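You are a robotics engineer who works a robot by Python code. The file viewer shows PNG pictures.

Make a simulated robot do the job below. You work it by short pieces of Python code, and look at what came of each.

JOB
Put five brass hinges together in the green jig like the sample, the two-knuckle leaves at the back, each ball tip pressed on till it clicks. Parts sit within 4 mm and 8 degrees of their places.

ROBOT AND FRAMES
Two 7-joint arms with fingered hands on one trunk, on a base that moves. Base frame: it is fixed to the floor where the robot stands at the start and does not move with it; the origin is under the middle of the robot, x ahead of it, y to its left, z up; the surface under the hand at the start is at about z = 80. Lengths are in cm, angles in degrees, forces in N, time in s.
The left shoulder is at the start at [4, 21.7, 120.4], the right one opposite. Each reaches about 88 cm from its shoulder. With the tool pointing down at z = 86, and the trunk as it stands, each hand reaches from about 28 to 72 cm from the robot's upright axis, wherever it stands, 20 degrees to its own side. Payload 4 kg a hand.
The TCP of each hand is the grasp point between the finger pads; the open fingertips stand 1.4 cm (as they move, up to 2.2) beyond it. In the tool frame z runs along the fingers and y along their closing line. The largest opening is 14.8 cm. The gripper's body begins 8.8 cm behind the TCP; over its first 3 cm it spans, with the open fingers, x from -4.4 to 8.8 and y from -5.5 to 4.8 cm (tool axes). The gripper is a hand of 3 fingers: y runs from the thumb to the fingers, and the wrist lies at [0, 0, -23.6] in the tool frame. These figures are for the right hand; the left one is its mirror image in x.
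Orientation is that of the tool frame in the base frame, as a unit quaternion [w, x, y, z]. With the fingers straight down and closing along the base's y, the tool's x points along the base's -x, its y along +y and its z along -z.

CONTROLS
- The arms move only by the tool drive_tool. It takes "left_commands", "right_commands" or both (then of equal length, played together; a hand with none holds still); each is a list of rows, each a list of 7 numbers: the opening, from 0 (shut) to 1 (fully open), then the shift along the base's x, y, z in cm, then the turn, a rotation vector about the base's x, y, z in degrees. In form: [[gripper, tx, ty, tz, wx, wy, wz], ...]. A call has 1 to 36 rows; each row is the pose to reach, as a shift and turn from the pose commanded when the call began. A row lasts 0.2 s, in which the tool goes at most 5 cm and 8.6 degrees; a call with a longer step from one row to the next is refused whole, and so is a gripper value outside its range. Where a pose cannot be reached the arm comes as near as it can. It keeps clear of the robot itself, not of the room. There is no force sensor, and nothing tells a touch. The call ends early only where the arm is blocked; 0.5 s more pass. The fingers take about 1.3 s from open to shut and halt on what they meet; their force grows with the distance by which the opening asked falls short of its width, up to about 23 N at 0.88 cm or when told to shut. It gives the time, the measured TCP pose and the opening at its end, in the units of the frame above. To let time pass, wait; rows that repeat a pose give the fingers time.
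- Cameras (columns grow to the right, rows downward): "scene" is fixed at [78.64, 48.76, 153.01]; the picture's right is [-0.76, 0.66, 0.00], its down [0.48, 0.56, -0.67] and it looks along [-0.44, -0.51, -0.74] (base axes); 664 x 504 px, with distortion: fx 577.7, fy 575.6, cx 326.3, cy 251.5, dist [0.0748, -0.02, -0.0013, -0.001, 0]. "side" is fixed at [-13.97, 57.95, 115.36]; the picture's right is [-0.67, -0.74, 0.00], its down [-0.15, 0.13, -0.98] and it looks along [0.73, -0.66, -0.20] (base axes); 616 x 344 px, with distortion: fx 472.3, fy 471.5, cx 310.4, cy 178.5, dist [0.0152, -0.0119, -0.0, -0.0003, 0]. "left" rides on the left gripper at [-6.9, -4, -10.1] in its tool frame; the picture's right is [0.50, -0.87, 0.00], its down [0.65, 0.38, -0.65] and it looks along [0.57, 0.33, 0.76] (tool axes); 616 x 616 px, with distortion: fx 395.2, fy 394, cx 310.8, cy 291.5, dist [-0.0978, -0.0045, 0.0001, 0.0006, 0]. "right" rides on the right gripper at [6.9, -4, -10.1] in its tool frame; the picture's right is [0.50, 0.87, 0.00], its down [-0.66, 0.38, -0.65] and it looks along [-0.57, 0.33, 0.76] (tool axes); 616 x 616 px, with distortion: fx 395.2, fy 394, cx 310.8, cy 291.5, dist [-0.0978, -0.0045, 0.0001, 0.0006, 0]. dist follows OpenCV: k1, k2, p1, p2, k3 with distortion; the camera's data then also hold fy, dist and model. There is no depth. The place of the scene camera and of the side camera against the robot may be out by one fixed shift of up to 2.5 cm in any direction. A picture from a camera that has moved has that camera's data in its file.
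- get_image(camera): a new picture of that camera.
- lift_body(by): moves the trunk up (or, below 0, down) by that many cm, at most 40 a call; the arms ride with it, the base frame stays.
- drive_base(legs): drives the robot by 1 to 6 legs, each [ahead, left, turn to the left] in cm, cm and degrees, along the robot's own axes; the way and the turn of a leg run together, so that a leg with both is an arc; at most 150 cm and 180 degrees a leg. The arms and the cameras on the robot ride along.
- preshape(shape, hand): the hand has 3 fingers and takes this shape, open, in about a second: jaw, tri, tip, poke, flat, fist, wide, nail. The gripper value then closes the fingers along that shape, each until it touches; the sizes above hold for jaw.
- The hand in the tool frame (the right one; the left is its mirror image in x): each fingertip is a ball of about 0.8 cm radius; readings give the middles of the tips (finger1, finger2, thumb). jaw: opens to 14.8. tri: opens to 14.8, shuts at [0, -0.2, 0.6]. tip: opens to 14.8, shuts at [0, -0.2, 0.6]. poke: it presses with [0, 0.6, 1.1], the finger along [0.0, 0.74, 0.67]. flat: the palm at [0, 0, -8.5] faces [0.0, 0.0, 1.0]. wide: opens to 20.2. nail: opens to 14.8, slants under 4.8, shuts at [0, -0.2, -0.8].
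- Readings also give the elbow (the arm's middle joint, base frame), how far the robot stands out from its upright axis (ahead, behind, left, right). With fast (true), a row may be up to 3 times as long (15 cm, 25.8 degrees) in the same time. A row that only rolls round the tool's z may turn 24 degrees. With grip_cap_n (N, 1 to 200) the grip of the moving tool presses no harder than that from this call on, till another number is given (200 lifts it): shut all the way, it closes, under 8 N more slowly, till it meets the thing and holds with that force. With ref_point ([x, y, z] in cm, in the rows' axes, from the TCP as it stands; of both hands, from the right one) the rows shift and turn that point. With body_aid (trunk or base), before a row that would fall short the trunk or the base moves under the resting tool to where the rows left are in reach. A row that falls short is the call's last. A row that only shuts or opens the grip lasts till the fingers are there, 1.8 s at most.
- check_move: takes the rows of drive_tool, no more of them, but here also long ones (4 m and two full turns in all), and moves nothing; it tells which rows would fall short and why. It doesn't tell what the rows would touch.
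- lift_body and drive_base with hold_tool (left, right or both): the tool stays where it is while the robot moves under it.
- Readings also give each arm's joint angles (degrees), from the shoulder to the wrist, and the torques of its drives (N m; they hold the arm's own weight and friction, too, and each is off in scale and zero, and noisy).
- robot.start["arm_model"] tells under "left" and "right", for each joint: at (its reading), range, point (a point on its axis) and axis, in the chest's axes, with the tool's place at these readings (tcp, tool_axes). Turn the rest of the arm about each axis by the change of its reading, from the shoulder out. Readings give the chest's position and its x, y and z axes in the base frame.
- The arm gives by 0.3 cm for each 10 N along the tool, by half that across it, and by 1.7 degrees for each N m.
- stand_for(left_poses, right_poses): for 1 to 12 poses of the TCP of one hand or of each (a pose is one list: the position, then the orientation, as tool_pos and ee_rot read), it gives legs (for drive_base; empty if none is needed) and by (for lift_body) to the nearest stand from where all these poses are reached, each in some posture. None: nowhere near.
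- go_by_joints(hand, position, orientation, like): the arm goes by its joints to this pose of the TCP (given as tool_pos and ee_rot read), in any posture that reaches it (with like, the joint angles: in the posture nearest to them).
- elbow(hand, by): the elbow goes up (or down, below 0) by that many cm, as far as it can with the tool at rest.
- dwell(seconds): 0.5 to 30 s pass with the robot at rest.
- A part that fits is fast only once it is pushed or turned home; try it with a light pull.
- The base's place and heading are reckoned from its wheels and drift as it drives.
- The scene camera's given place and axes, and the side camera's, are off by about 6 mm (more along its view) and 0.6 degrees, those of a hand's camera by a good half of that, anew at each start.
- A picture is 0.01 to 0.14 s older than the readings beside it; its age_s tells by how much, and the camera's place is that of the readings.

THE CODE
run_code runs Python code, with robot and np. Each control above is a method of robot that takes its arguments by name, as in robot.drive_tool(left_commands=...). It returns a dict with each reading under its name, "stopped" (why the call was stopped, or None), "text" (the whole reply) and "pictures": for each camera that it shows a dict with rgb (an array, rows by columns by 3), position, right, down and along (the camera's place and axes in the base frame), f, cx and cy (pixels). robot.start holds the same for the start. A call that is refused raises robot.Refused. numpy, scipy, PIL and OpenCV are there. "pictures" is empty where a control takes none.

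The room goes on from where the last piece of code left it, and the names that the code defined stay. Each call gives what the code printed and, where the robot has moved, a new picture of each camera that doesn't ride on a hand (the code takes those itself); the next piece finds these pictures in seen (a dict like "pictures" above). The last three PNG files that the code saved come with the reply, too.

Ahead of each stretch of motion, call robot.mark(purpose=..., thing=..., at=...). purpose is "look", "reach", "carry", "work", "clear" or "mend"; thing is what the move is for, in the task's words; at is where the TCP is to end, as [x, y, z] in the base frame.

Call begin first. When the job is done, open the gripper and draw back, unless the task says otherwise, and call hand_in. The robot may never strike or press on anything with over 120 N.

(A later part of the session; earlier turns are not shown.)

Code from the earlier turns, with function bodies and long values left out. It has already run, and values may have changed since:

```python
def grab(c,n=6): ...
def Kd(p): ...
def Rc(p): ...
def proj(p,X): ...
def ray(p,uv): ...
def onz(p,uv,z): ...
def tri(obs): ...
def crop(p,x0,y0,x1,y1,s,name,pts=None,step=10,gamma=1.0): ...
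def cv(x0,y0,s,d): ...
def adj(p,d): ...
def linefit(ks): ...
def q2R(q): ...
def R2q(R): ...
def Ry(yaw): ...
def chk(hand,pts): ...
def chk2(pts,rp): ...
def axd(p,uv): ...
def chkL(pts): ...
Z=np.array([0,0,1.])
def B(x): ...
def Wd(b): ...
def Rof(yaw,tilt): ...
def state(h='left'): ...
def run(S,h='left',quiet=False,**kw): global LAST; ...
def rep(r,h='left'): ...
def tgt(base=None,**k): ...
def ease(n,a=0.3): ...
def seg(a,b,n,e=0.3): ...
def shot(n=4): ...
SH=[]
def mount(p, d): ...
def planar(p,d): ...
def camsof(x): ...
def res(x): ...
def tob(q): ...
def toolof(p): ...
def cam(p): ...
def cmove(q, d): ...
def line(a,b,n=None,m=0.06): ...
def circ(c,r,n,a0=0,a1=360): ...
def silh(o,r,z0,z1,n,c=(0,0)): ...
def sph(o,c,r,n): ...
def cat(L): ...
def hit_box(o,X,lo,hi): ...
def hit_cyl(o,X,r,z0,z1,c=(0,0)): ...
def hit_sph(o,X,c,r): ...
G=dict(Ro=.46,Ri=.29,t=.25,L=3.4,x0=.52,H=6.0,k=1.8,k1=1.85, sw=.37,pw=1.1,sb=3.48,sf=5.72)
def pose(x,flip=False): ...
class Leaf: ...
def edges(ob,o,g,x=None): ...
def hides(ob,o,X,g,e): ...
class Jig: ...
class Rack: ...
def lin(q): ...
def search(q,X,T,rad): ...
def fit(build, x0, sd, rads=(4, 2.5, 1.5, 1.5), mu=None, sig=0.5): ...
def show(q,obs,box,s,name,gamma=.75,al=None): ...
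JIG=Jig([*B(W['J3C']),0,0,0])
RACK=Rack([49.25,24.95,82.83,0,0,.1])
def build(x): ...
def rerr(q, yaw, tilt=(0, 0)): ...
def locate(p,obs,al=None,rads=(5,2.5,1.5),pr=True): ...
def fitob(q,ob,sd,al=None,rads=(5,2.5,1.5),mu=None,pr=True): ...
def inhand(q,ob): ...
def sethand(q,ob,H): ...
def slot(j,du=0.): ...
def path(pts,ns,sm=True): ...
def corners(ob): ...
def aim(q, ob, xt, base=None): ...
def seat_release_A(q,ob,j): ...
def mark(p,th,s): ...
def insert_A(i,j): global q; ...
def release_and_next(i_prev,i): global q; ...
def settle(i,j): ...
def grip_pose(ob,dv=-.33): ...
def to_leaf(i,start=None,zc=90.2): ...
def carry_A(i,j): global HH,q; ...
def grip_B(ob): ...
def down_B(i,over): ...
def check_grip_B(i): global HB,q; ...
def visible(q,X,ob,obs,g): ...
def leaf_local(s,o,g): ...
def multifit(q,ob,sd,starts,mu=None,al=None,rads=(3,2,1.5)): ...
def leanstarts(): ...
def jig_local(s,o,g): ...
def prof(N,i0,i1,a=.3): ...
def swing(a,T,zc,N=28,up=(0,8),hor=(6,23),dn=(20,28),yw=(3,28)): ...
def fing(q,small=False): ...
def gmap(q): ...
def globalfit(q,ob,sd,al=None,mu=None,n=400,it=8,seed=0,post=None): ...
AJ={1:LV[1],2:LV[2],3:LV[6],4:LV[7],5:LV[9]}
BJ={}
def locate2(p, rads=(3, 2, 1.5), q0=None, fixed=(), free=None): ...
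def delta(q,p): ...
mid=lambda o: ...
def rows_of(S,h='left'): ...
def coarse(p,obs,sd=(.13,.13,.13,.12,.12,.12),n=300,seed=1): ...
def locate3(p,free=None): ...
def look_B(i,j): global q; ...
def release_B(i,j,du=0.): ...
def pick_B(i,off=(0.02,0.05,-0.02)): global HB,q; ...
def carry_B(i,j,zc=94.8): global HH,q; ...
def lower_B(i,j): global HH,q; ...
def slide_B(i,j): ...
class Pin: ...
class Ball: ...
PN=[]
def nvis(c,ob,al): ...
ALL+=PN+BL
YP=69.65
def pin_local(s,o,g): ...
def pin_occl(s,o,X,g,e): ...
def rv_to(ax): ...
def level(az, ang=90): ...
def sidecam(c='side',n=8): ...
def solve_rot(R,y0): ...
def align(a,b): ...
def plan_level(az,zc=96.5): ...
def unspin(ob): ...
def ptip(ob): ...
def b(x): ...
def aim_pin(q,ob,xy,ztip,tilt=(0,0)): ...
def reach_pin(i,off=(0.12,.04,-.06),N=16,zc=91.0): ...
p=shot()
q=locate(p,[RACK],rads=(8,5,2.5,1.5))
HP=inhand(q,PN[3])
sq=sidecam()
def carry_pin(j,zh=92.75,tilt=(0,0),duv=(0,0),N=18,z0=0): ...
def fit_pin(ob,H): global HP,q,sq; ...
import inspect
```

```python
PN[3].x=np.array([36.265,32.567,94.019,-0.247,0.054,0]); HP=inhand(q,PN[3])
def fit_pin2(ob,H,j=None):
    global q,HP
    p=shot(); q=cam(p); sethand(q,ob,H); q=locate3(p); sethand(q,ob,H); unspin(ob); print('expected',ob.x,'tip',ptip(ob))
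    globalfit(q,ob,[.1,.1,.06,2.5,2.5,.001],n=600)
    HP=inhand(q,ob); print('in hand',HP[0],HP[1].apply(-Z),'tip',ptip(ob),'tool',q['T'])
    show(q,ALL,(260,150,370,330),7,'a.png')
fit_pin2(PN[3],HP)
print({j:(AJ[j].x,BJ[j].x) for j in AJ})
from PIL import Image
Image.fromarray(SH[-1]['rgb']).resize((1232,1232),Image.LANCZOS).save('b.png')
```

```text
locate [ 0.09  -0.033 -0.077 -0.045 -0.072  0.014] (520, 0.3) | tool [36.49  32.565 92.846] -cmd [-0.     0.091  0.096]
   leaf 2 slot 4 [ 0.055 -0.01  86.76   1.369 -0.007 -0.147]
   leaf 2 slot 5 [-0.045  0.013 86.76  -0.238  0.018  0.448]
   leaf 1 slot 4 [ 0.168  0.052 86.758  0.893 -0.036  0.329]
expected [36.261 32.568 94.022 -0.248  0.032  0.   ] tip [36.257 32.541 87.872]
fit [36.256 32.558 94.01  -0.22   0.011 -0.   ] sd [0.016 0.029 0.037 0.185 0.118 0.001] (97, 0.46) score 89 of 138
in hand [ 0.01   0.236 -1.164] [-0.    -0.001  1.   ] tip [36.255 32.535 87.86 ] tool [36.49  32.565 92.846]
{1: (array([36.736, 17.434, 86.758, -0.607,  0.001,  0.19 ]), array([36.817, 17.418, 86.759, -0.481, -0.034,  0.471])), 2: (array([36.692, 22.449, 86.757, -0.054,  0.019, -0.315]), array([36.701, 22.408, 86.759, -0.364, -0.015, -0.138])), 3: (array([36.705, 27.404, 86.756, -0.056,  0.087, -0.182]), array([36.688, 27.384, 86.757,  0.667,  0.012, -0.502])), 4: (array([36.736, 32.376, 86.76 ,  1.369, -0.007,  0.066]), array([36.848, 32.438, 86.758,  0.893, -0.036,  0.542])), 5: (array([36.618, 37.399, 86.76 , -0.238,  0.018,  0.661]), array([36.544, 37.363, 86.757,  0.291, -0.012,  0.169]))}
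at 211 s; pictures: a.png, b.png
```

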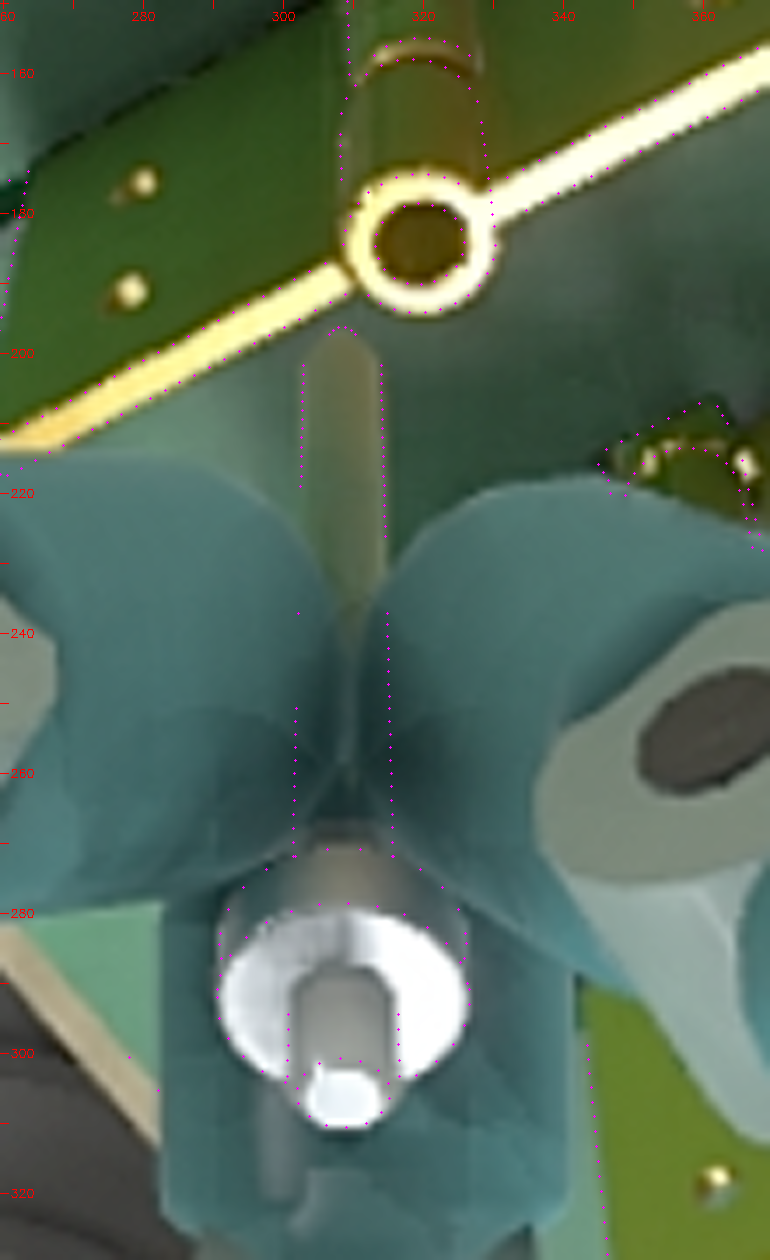

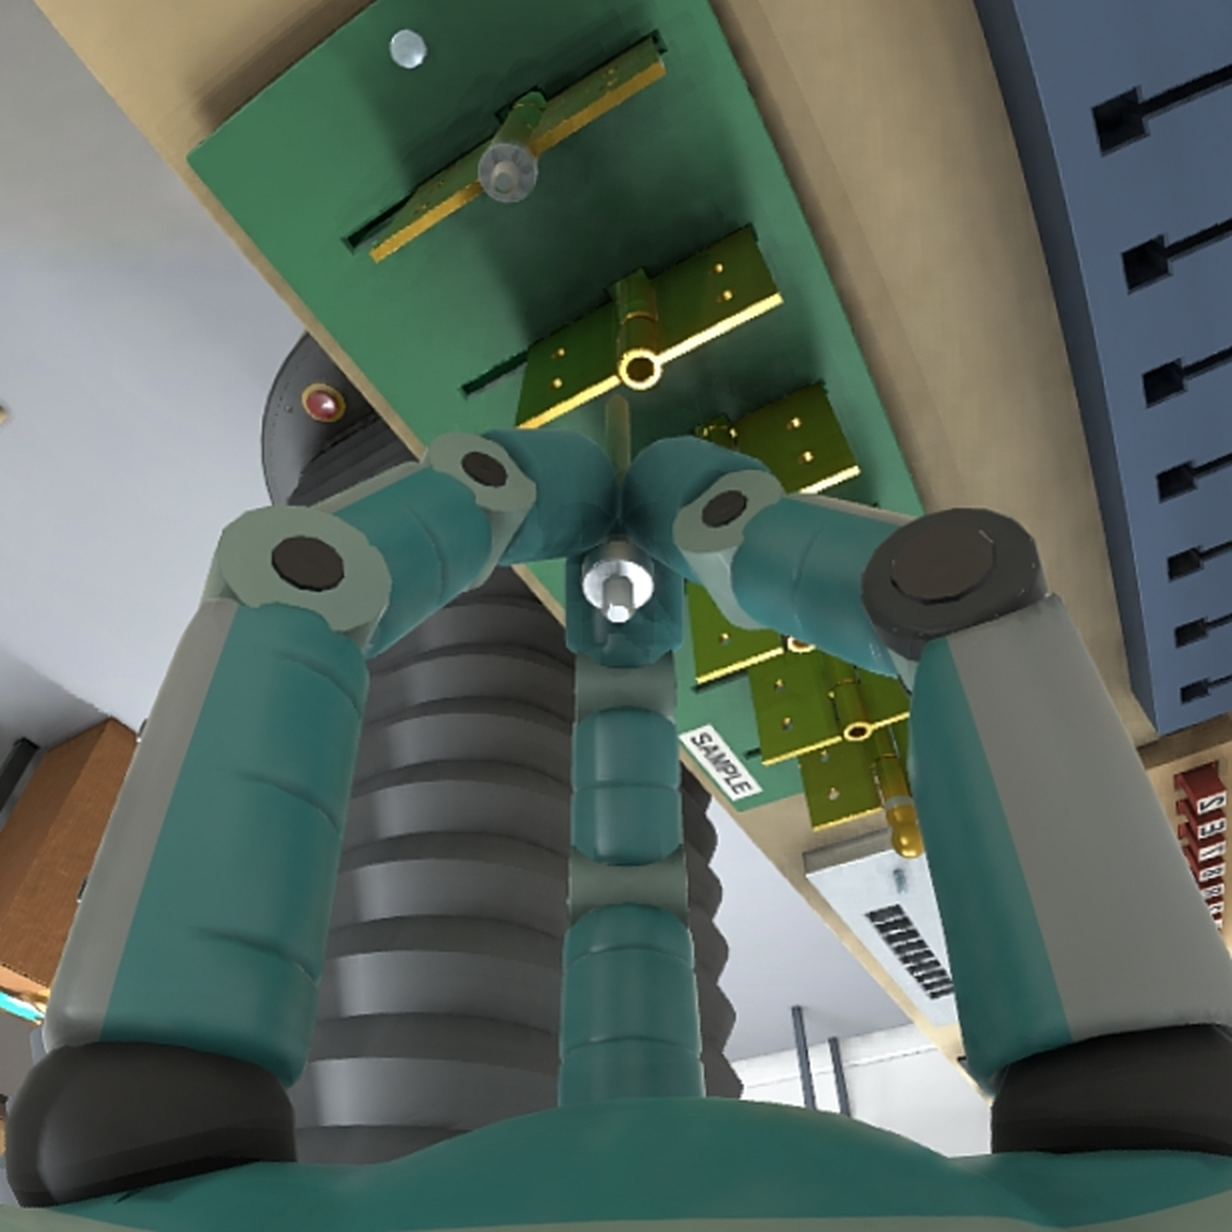

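```python
A=AJ[4]
T=aim_pin(q,PN[3],A.x[:2]+[.01,.01],86.95); print(T)
a=state(); mark("carry","pin",tgt(T,dz=-3.5))
run([a+(T-a)*f for f in (.35,.8,1)]+[T])
fit_pin2(PN[3],HP); print('hole',A.x)
```

```text
[36.981 32.306 91.84  70.05   0.22  -0.011  0.   ]
t 211.9 cmd [36.981 32.306 91.84 ] err [-0.256  0.065  0.09 ] rot [ 0.098  0.07  -0.16 ] w 0.12 tips [[-0.91, 0.49, 0.61], [0.71, 0.41, 0.6], [0.02, -0.76, 0.6]] 
   tq [10.34, 2.9, 5.75, 0.52, 0.14, -0.07, -0.07] q [72.6, 67.6, -78.5, 127.9, -133.9, 110.2, 23.8] chest z 120.4
locate [ 0.125 -0.011 -0.059 -0.128 -0.178  0.016] (542, 0.3) | tool [36.983 32.384 91.95 ] -cmd [0.002 0.078 0.11 ]
   leaf 2 slot 4 [ 0.049 -0.022 86.757  0.338 -0.018 -0.229]
   leaf 2 slot 5 [-0.063  0.004 86.76  -0.399  0.025  0.512]
   leaf 1 slot 1 [ 0.059 -0.031 86.76  -0.994 -0.023 -0.126]
   leaf 1 slot 4 [ 0.145  0.049 86.758  0.616 -0.009  0.807]
expected [36.746 32.37  93.114  0.117 -0.123  0.   ] tip [36.759 32.383 86.964]
fit [36.737 32.359 93.107  2.784 -1.715  0.   ] sd [0.015 0.027 0.036 0.153 0.101 0.001] (112, 0.4) score 93 of 135
in hand [ 0.021  0.245 -1.157] [-0.047 -0.029  0.998] tip [36.921 32.658 86.967] tool [36.983 32.384 91.95 ]
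hole [36.73  32.364 86.757  0.338 -0.018 -0.015]
at 212 s; pictures: scene, side, a.png
```

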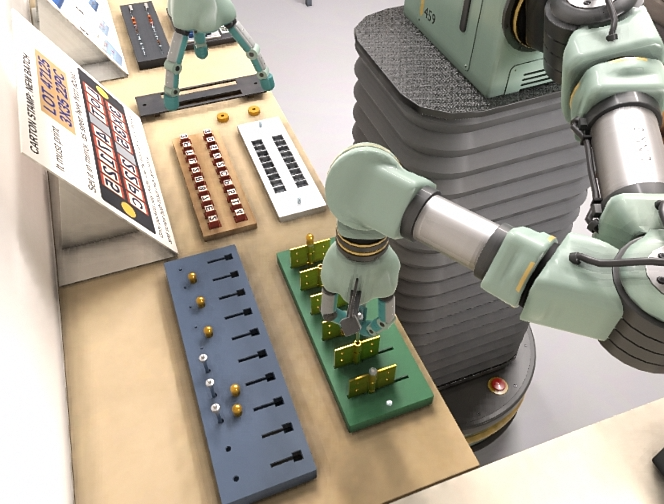

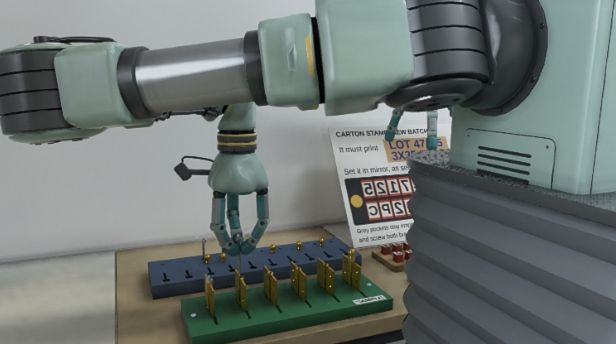

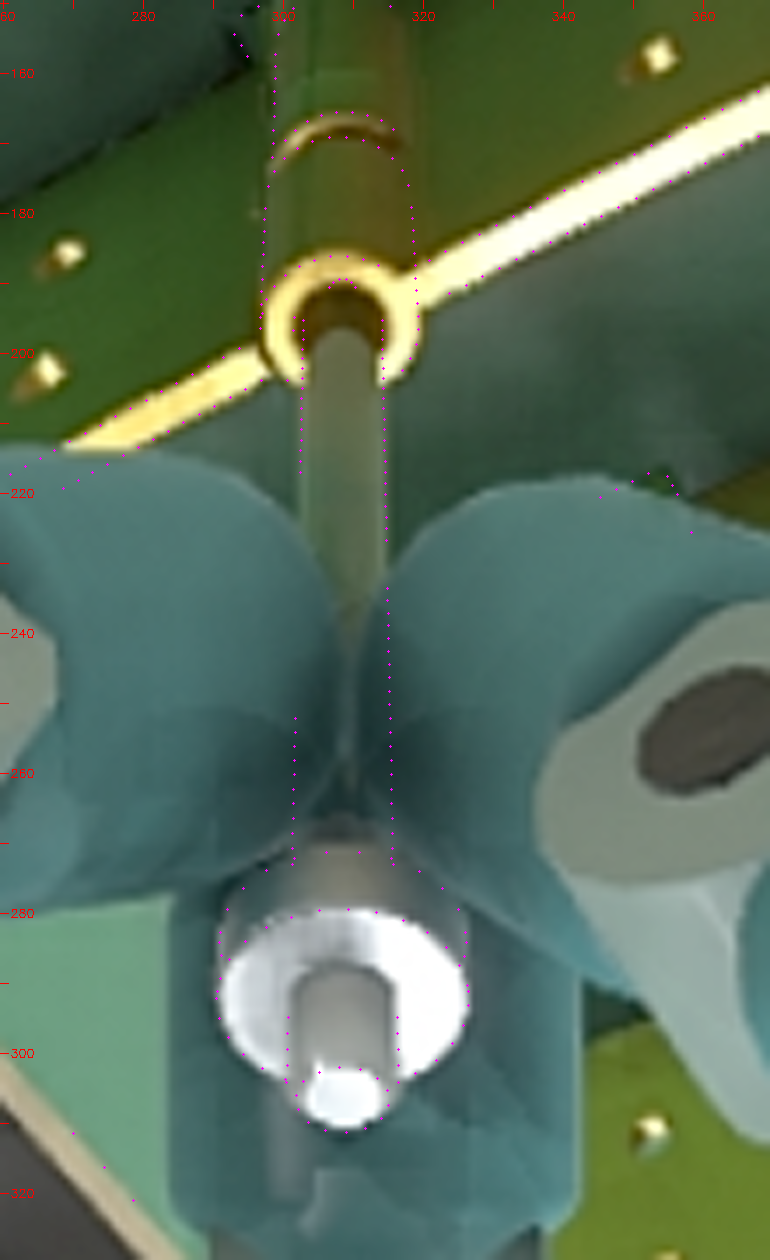

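```python
PN[3].x=np.array([36.746,32.37,93.114,0.117,-0.123,0]); HP=inhand(q,PN[3])
a=state(); T=tgt(a,dz=-3.6)
mark("work","pin",T)
run([a+(T-a)*f for f in (.06,.16,.32,.52,.72,.9,1)])
p=shot(); q=cam(p); q=locate3(p); sethand(q,PN[3],HP); print(PN[3].x,ptip(PN[3]))
show(q,ALL,(250,140,380,340),6,'a.png')
```

```text
t 213.8 cmd [36.981 32.306 88.24 ] err [-0.142  0.161  0.3  ] rot [ 0.033 -0.025 -0.   ] w 0.12 tips [[-0.91, 0.49, 0.61], [0.61, 0.36, 0.5], [0.08, -0.74, 0.55]] 
   tq [8.26, 3.88, 4.47, 0.76, 0.1, -0.18, 0.02] q [67.7, 67.0, -79.6, 126.4, -136.6, 105.3, 25.6] chest z 120.43
locate [ 0.088 -0.053  0.025 -0.083 -0.11   0.053] (518, 0.32) | tool [37.06  32.455 88.485] -cmd [0.078 0.149 0.245]
   leaf 2 slot 1 [ 0.068  0.017 86.759 -0.557  0.009  0.022]
   leaf 2 slot 2 [ 0.037  0.043 86.76   0.635  0.012 -0.07 ]
   leaf 2 slot 4 [ 0.037  0.012 86.76  -0.111 -0.081  0.294]
   leaf 2 slot 5 [-0.074  0.006 86.757 -0.247  0.075  0.665]
[36.821 32.44  89.649  0.153 -0.2    0.067] [36.842 32.457 83.499]
at 214 s; pictures: scene, side, a.png
```

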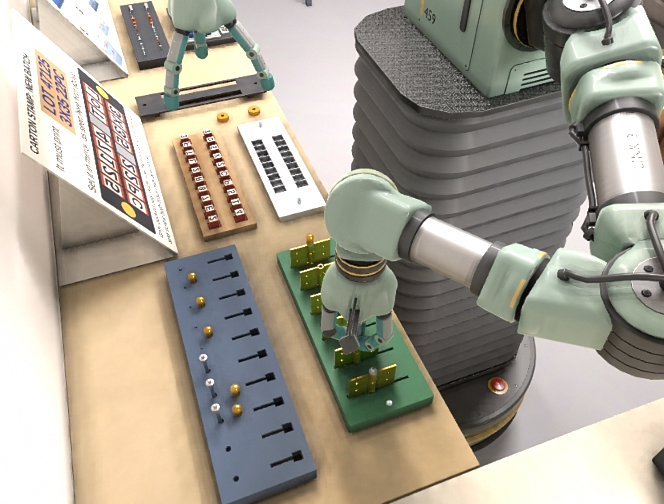

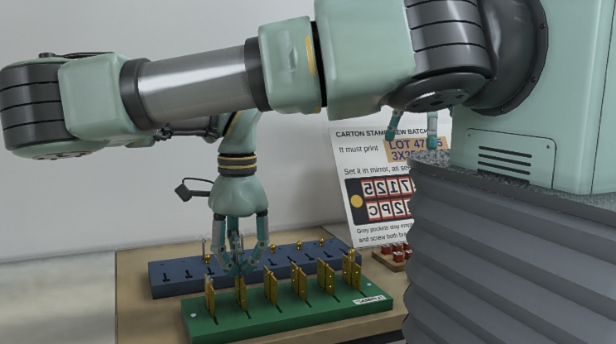

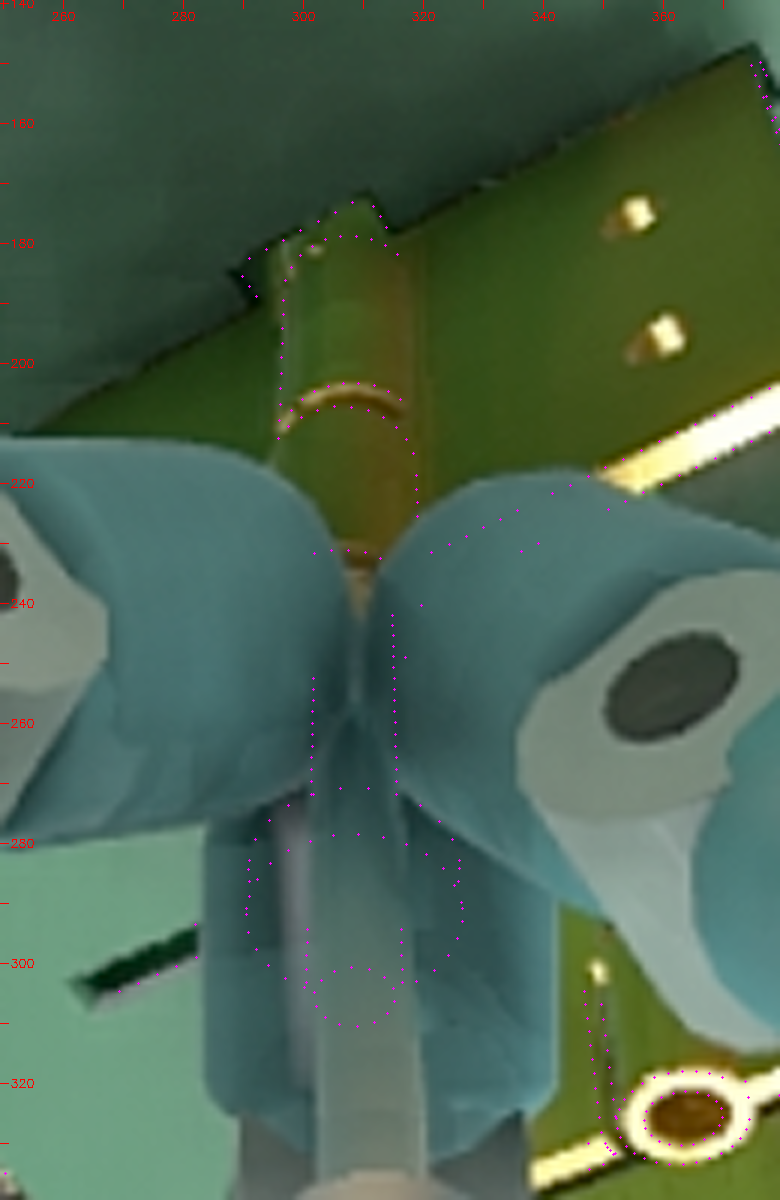

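```python
print(G)
best=[]
for dz in np.arange(1.4,3.7,.3):
    PN[3].x=np.array([36.8,32.42,89.649+dz,0,0,0.])
    print(dz, proj(q,PN[3].x[:3])[0])
PN[3].x=np.array([36.8,32.42,92.3,0,0,0.])
show(q,ALL,(240,190,390,430),5,'a.png')
sq=sidecam(); u,v=proj(sq,np.array([36.8,32.4,88]))[0].astype(int); show(sq,[PN[3]],(u-35,v-50,u+35,v+45),11,'b.png',al=ALL)
```

```text
{'Ro': np.float64(0.4856378539982857), 'Ri': np.float64(0.28346218784068067), 't': np.float64(0.2591819368537816), 'L': np.float64(3.406567294258804), 'x0': np.float64(0.5881636061342604), 'H': 6.0, 'k': np.float64(1.7614517580293088), 'k1': np.float64(1.8926780329414459), 'sw': np.float64(0.34601207365524905), 'pw': np.float64(1.1306944657249467), 'sb': np.float64(3.501508053325386), 'sf': np.float64(5.735066167003054), 'rp': np.float64(1.2594490108466916), 'hu': np.float64(7.972244026623633), 'hr': np.float64(0.37494535079005237), 'rb': np.float64(10.253855871222365), 'rf': np.float64(-1.727569216349273), 'rl': np.float64(20.492956548704196), 'jb': np.float64(4.7870752579572144), 'jf': np.float64(-7.773433334165562), 'jl': np.float64(13.988627459306484), 'jr': -18.9, 'jz': np.float64(0.07207601482313365), 'ps': np.float64(0.23252643153675914), 'pc': np.float64(0.5507203378350822), 'pt': np.float64(0.3741743657781571), 'pu': np.float64(0.23739831730293803), 'ph': np.float64(0.5965338169885922), 'pl': 6.15, 'br': np.float64(0.6343595889857807), 'bn': np.float64(0.5659061234005842), 'bh': np.float64(1.1696461297994416), 'pe': np.float64(0.08519767411483495), 'pk': np.float64(0.3469842262245066)}
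1.4 [308.412 325.855]
1.7 [308.443 333.676]
2.0 [308.477 341.824]
2.3 [308.512 350.317]
2.6 [308.549 359.174]
2.9000000000000004 [308.588 368.417]
3.2 [308.629 378.069]
3.5000000000000004 [308.673 388.152]
at 214 s; pictures: a.png, b.png
```

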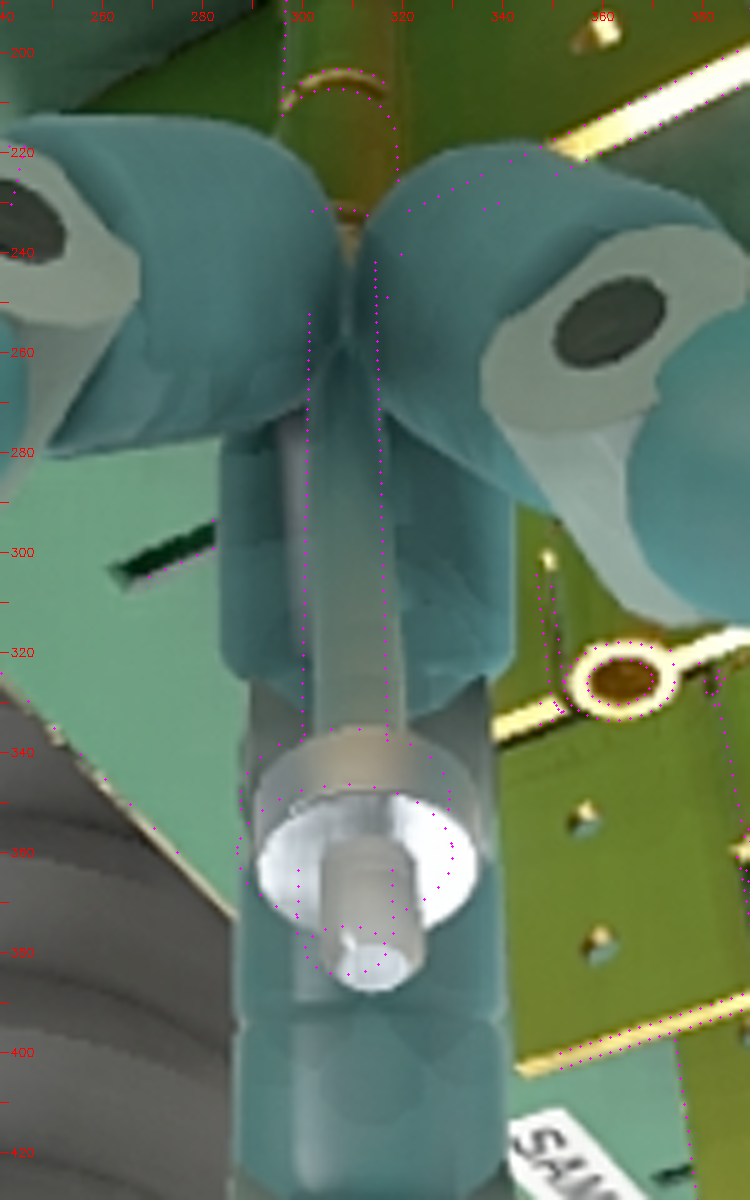

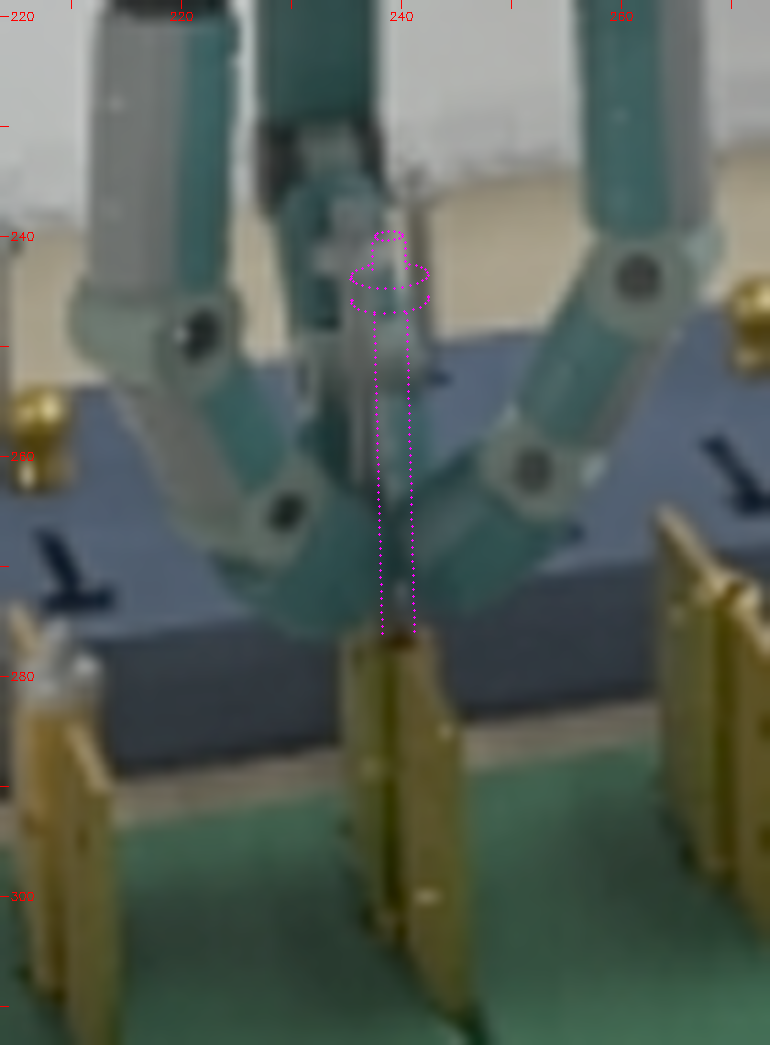

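```python
hand=dict(T=q['T'],RT=q['RT'],tips=q['tips'])
PN[3].x=np.array([36.9,32.6,92.6,-3,2,0.])
globalfit(q,PN[3],[.15,.2,.25,4,4,.001],n=1500); print(ptip(PN[3]))
show(q,ALL,(260,220,360,410),6,'a.png')
sq=sidecam(); 
stand=list(AJ.values())+list(BJ.values())
x,e,st=fit(lambda x:[(cc,o,o.x,G,ALL) for cc in [cmove(sq,x)] for o in stand+[JIG]],np.zeros(6),[.1]*3+[.03]*3,rads=(1.5,1.25)); sq=cmove(sq,x); print(x)
u,v=proj(sq,np.array([36.8,32.4,88]))[0].astype(int); show(sq,[PN[3]]+stand,(u-35,v-50,u+35,v+45),11,'b.png',al=ALL)
sc=sidecam('scene'); u,v=proj(sc,np.array([36.8,32.4,89]))[0].astype(int); show(sc,[PN[3]]+stand,(u-35,v-40,u+35,v+45),11,'c.png',al=ALL)
```

```text
fit [37.098 32.721 92.702  2.201  0.521 -0.   ] sd [0.017 0.031 0.03  0.386 0.226 0.001] (110, 0.59) score 89 of 146
[37.042 32.957 86.557]
[-0.056  0.02   0.033  0.01  -0.012 -0.017]
at 214 s; pictures: a.png, b.png, c.png
```

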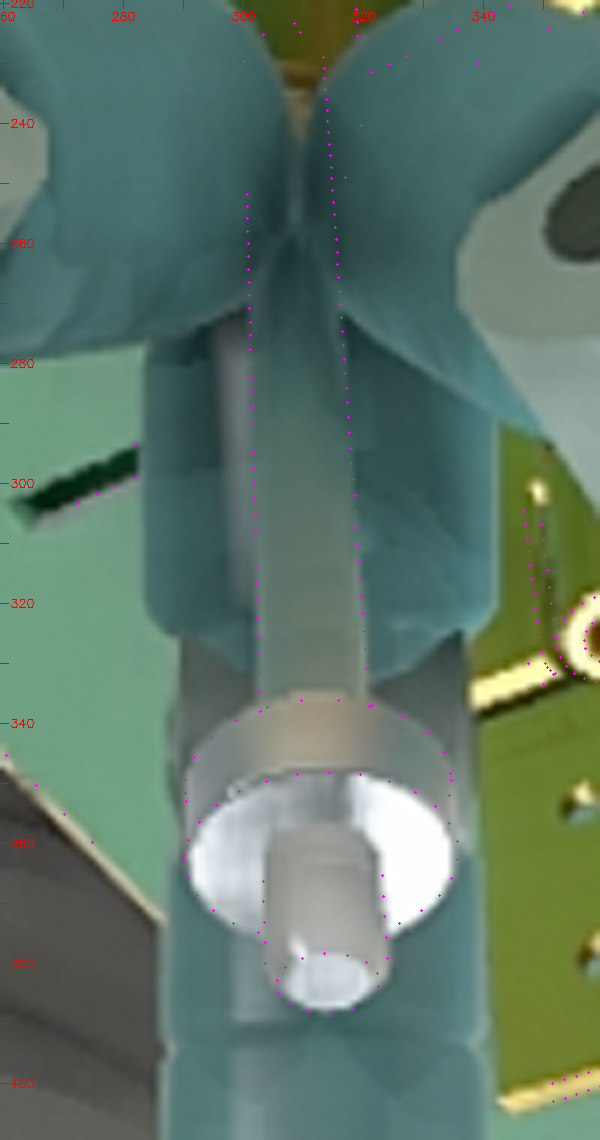

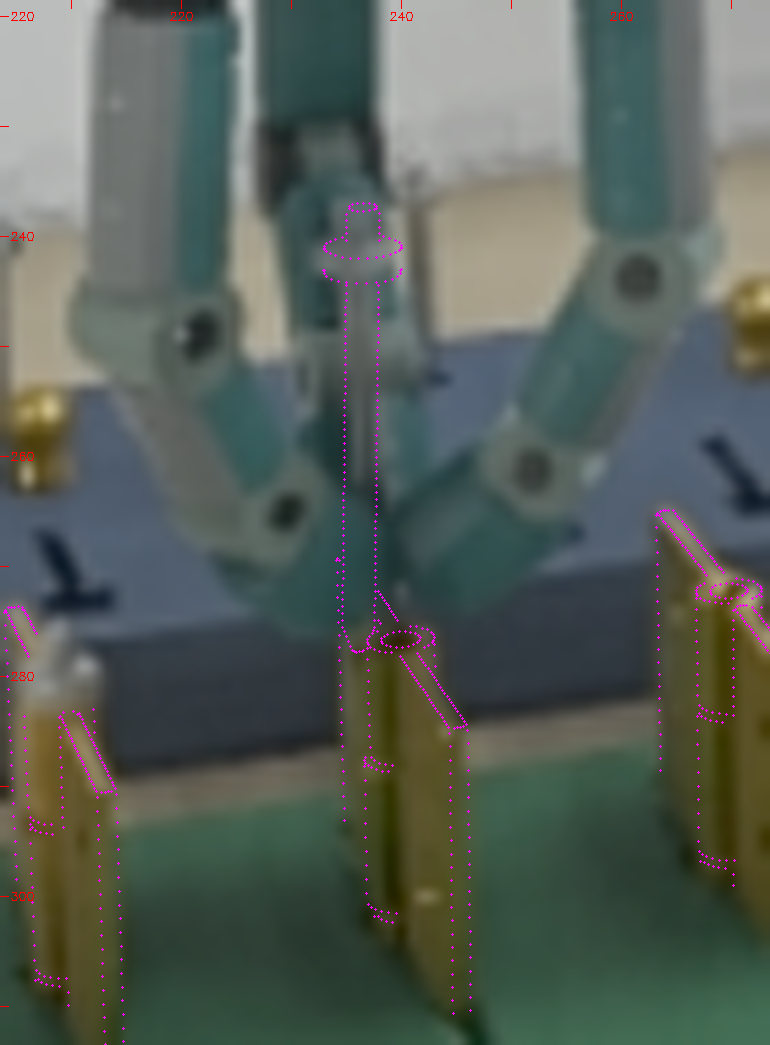

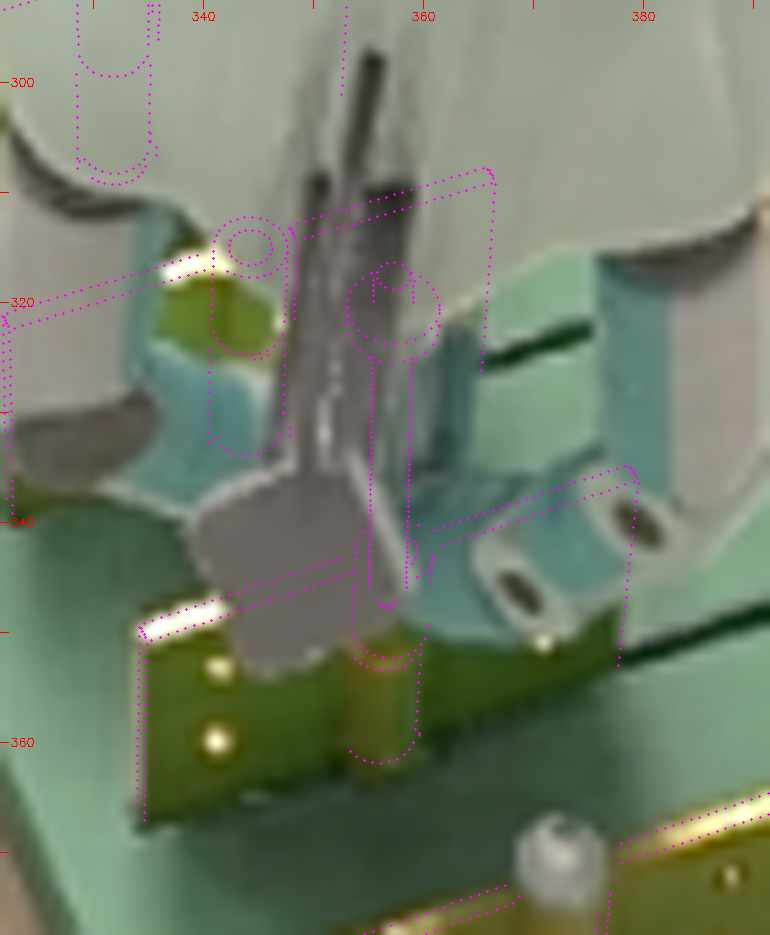

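```python
import cv2
sp=grab('side',16)
def zoom(img,box,s,name,gain=1.6,lo=20):
    x0,y0,x1,y1=box; c=np.asarray(img,np.float32)[y0:y1,x0:x1]
    c=cv2.resize(c,None,fx=s,fy=s,interpolation=cv2.INTER_CUBIC); c=np.clip((c-lo)*gain,0,255).astype(np.uint8).copy()
    for x in range((x0+4)//5*5,x1,5):
        X=int((x-x0+.5)*s); cv2.line(c,(X,0),(X,8),(255,0,0),1); cv2.putText(c,str(x),(X-12,20),0,.4,(255,0,0),1)
    for y in range((y0+4)//5*5,y1,5):
        Y=int((y-y0+.5)*s); cv2.line(c,(0,Y),(8,Y),(255,0,0),1); cv2.putText(c,str(y),(10,Y+4),0,.4,(255,0,0),1)
    Image.fromarray(c).save(name)
zoom(sp['rgb'],(218,228,260,286),18,'a.png')
zoom(grab('left',8)['rgb'],(285,205,335,285),13,'b.png')
print(proj(sq,np.array([AJ[4].x[:3],AJ[4].x[:3]+[0,.3,0],AJ[4].x[:3]+[.3,0,0]])),proj(q,np.array([AJ[4].x[:3],AJ[4].x[:3]+[0,.3,0],AJ[4].x[:3]+[.3,0,0]])), q['position']-q['T'])
```

```text
[[239.942 276.637]
 [238.105 276.913]
 [239.496 275.939]] [[306.427 242.537]
 [302.258 236.486]
 [313.633 239.085]] [ 3.65   6.846 10.315]
at 214 s; pictures: a.png, b.png
```

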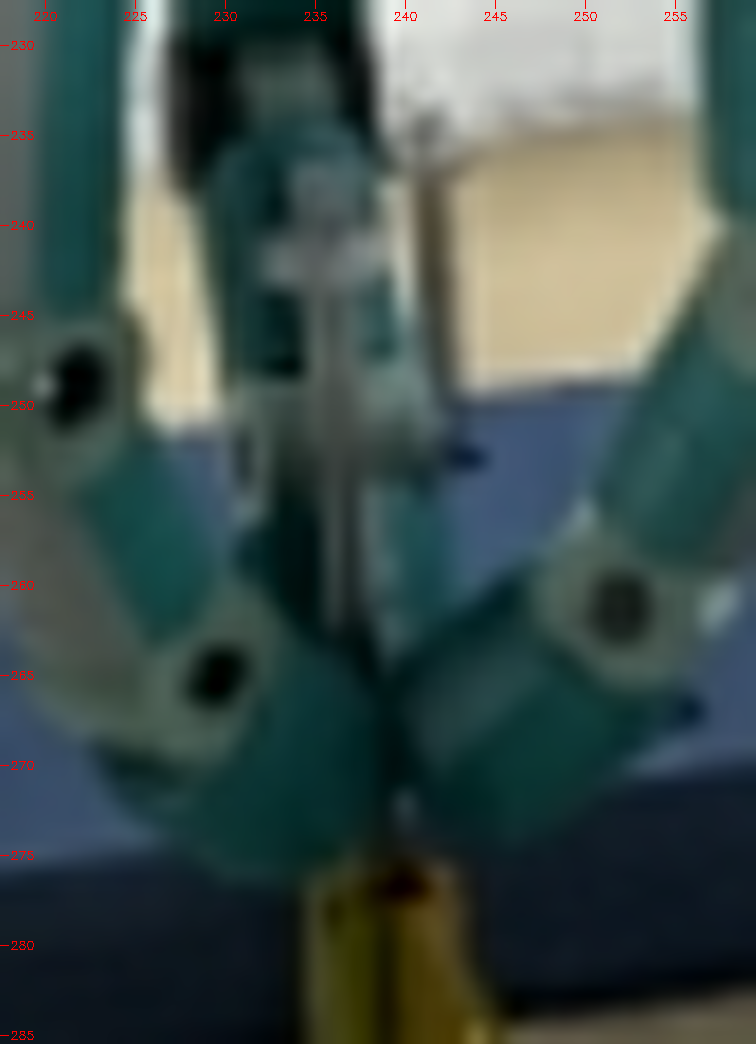

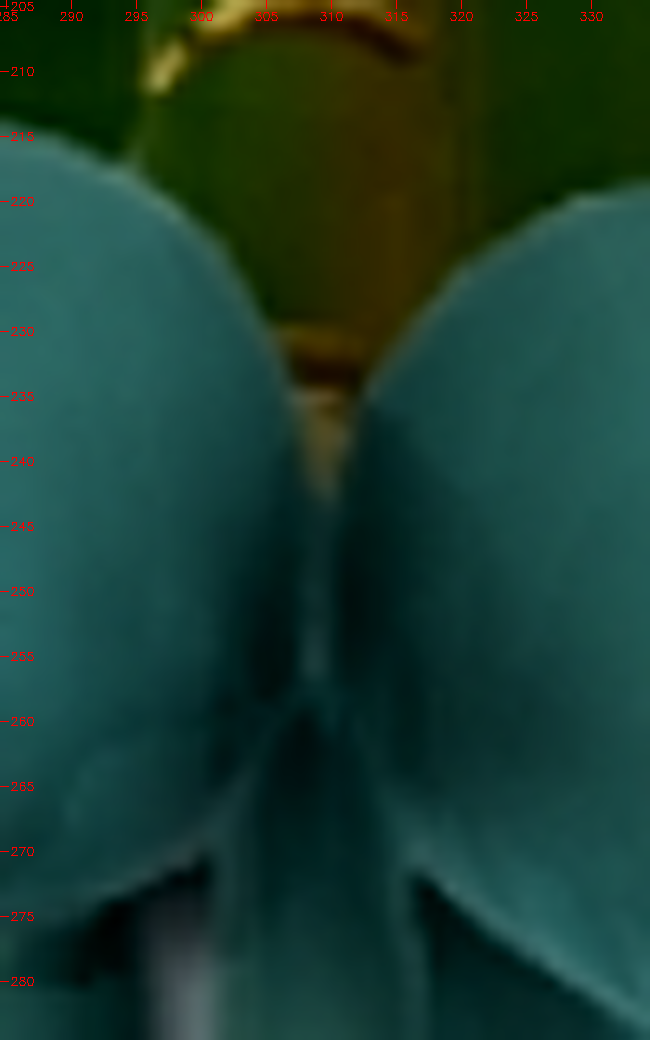

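```python
hd=PN[3].x[:3].copy(); ax=np.array([.047,.043,1.]); ax/=np.linalg.norm(ax)
d=hd-q['position']; d/=np.linalg.norm(d)
for t in (0,-.1,-.2,-.3,-.4):
    h=hd+d*t; print(t,h,proj(sq,h-ax*.187)[0])
tip=np.array([36.86,32.585,86.76])
print('tip px',proj(q,tip),proj(sq,tip))
```

```text
0 [37.098 32.721 92.702] [236.583 242.082]
-0.1 [37.136 32.789 92.765] [236.096 241.683]
-0.2 [37.173 32.857 92.828] [235.609 241.284]
-0.3 [37.21  32.925 92.891] [235.122 240.885]
-0.4 [37.248 32.993 92.954] [234.635 240.486]
tip px [[307.266 237.139]] [[238.59  276.475]]
at 214 s; pictures: none, as the robot has not moved
```

```python
ax=np.array([37.18,32.87,92.83])-tip; ax/=np.linalg.norm(ax)
PN[3].x=np.r_[tip+ax*G['pl'],rv_to(ax)]; print(PN[3].x,ptip(PN[3])); HP=inhand(q,PN[3])
A=AJ[4]; T=aim_pin(q,PN[3],[36.72,32.39],87.02); T[:3]+=[.02,.02,.10]; print(T)
a=state(); mark("mend","pin",T)
up=tgt(a,dz=.5)
run([up,up+(T-up)*.6,T,T])
p=shot(); q=cam(p); sethand(q,PN[3],HP); q=locate3(p); sethand(q,PN[3],HP); print(PN[3].x,ptip(PN[3]),AJ[4].x)
sp=grab('side',16); zoom(sp['rgb'],(218,228,260,286),18,'a.png')
zoom(grab('left',8)['rgb'],(285,205,335,285),13,'b.png')
show(q,ALL,(260,200,360,410),5,'c.png')
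tp=ptip(PN[3]); print('tip px',proj(q,tp),proj(sq,tp),'hole',proj(q,AJ[4].x[:3]),proj(sq,AJ[4].x[:3]),'collar',proj(sq,PN[3].x[:3]-[0,0,.25]))
```

```text
[37.183 32.873 92.895 -2.686  3.016  0.   ] [36.86  32.585 86.76 ]
[36.77  32.05  88.6   70.056  2.906 -3.027  0.   ]
t 215.1 cmd [36.77 32.05 88.6 ] err [-0.287  0.168  0.21 ] rot [-0.338  0.286 -0.195] w 0.14 tips [[-0.91, 0.49, 0.61], [0.52, 0.41, 0.56], [0.08, -0.74, 0.55]] 
   tq [9.67, 3.77, 5.35, 1.4, 0.04, -0.04, 0.0] q [68.2, 66.7, -80.7, 130.1, -141.4, 107.0, 29.0] chest z 120.45
locate [ 0.175 -0.013  0.077 -0.155 -0.063  0.036] (750, 0.26) | tool [36.83  32.198 88.701] -cmd [0.059 0.148 0.1  ]
   leaf 2 slot 1 [ 0.092  0.015 86.76  -0.203 -0.008  0.002]
   leaf 2 slot 2 [ 0.051  0.045 86.76   0.162  0.014  0.088]
   leaf 2 slot 4 [ 0.053 -0.    86.761  2.179 -0.025 -0.045]
   leaf 2 slot 5 [-0.063  0.019 86.759 -0.053  0.015  0.501]
   leaf 1 slot 1 [ 0.079  0.016 86.758 -0.147 -0.009  0.258]
   leaf 1 slot 2 [-0.022  0.028 86.76   0.208 -0.041 -0.372]
[36.746 32.436 93.124 -0.35   0.326  0.034] [36.711 32.398 86.975] [36.734 32.386 86.761  2.179 -0.025  0.168]
tip px [[307.266 237.139]] [[239.922 275.4  ]] hole [[307.86  234.234]] [[239.996 276.583]] collar [[238.76  240.384]]
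at 215 s; pictures: scene, side, a.png, b.png, c.png
```

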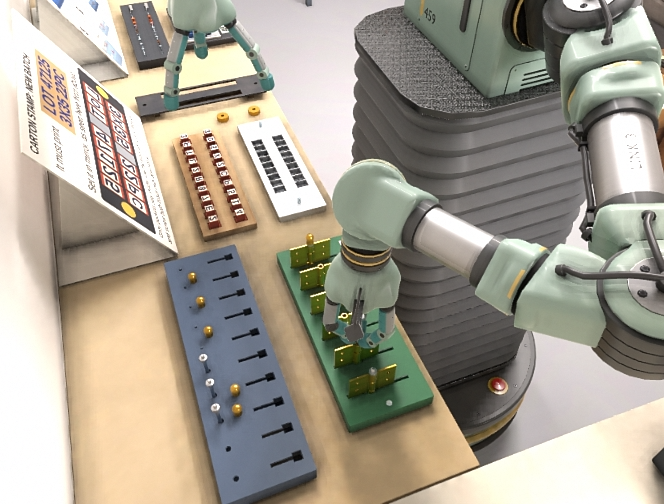

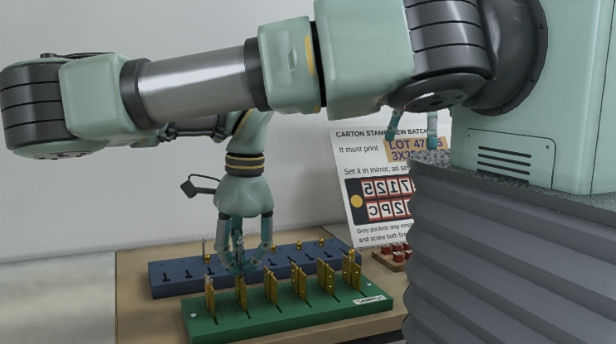

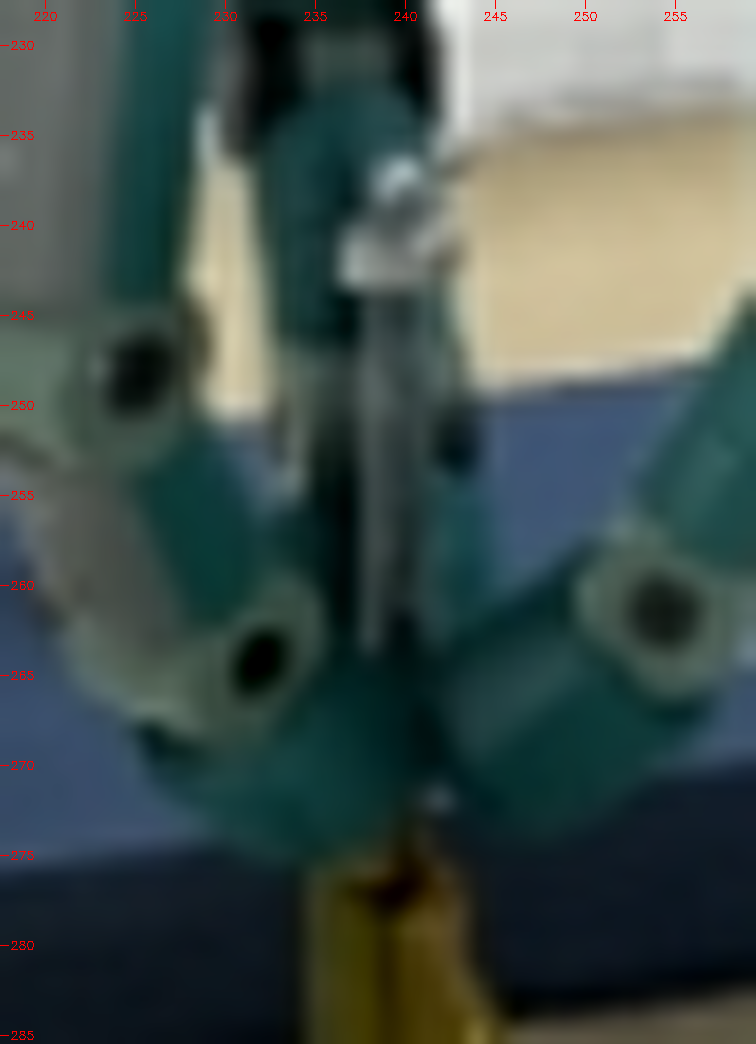

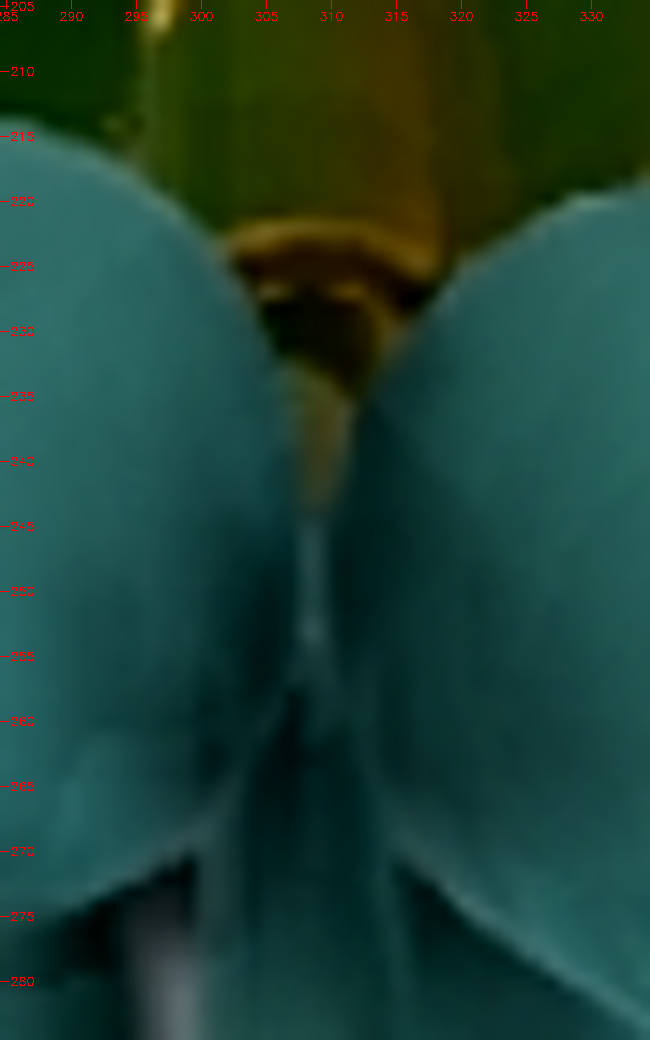

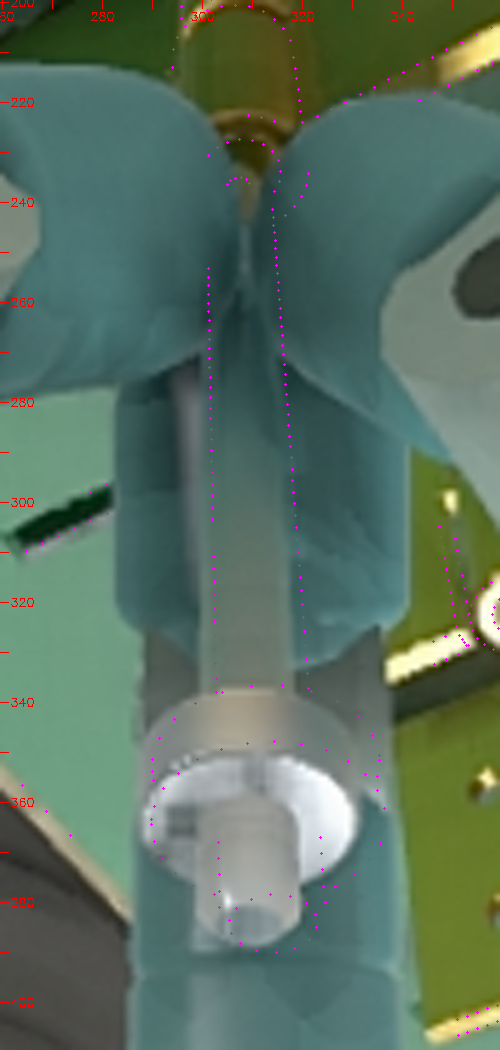

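```python
a=state(); T=tgt(a,dz=-.72); mark("work","pin",T)
run([a+(T-a)*f for f in (.4,.8,1)])
sp=grab('side',16); zoom(sp['rgb'],(218,228,260,286),18,'a.png')
p=shot(); q=cam(p); q=locate3(p); sethand(q,PN[3],HP); show(q,ALL,(260,200,360,410),5,'c.png')
```

```text
t 216.1 cmd [36.77 32.05 87.88] err [-0.203  0.114  0.23 ] rot [-0.501  0.256 -0.106] w 0.14 tips [[-0.91, 0.49, 0.61], [0.52, 0.41, 0.56], [0.08, -0.74, 0.55]] 
   tq [9.61, 3.88, 5.41, 1.2, 0.08, -0.14, -0.05] q [67.2, 66.4, -80.9, 129.8, -142.1, 106.1, 29.4] chest z 120.45
locate [ 0.126 -0.02  -0.049 -0.168 -0.037  0.169] (743, 0.25) | tool [36.83  32.135 88.026] -cmd [0.06  0.084 0.146]
   leaf 2 slot 1 [ 0.096  0.014 86.76  -0.334 -0.002 -0.052]
   leaf 2 slot 2 [ 0.058  0.042 86.76   0.599  0.006  0.084]
   leaf 2 slot 4 [ 0.052  0.013 86.76   2.497 -0.02  -0.32 ]
   leaf 2 slot 5 [-0.064  0.02  86.759 -0.138 -0.031  0.563]
   leaf 1 slot 1 [ 0.094  0.    86.758 -0.57  -0.01  -0.012]
   leaf 1 slot 2 [-0.02   0.017 86.76  -0.466 -0.04  -0.621]
at 216 s; pictures: scene, side, a.png, c.png
```

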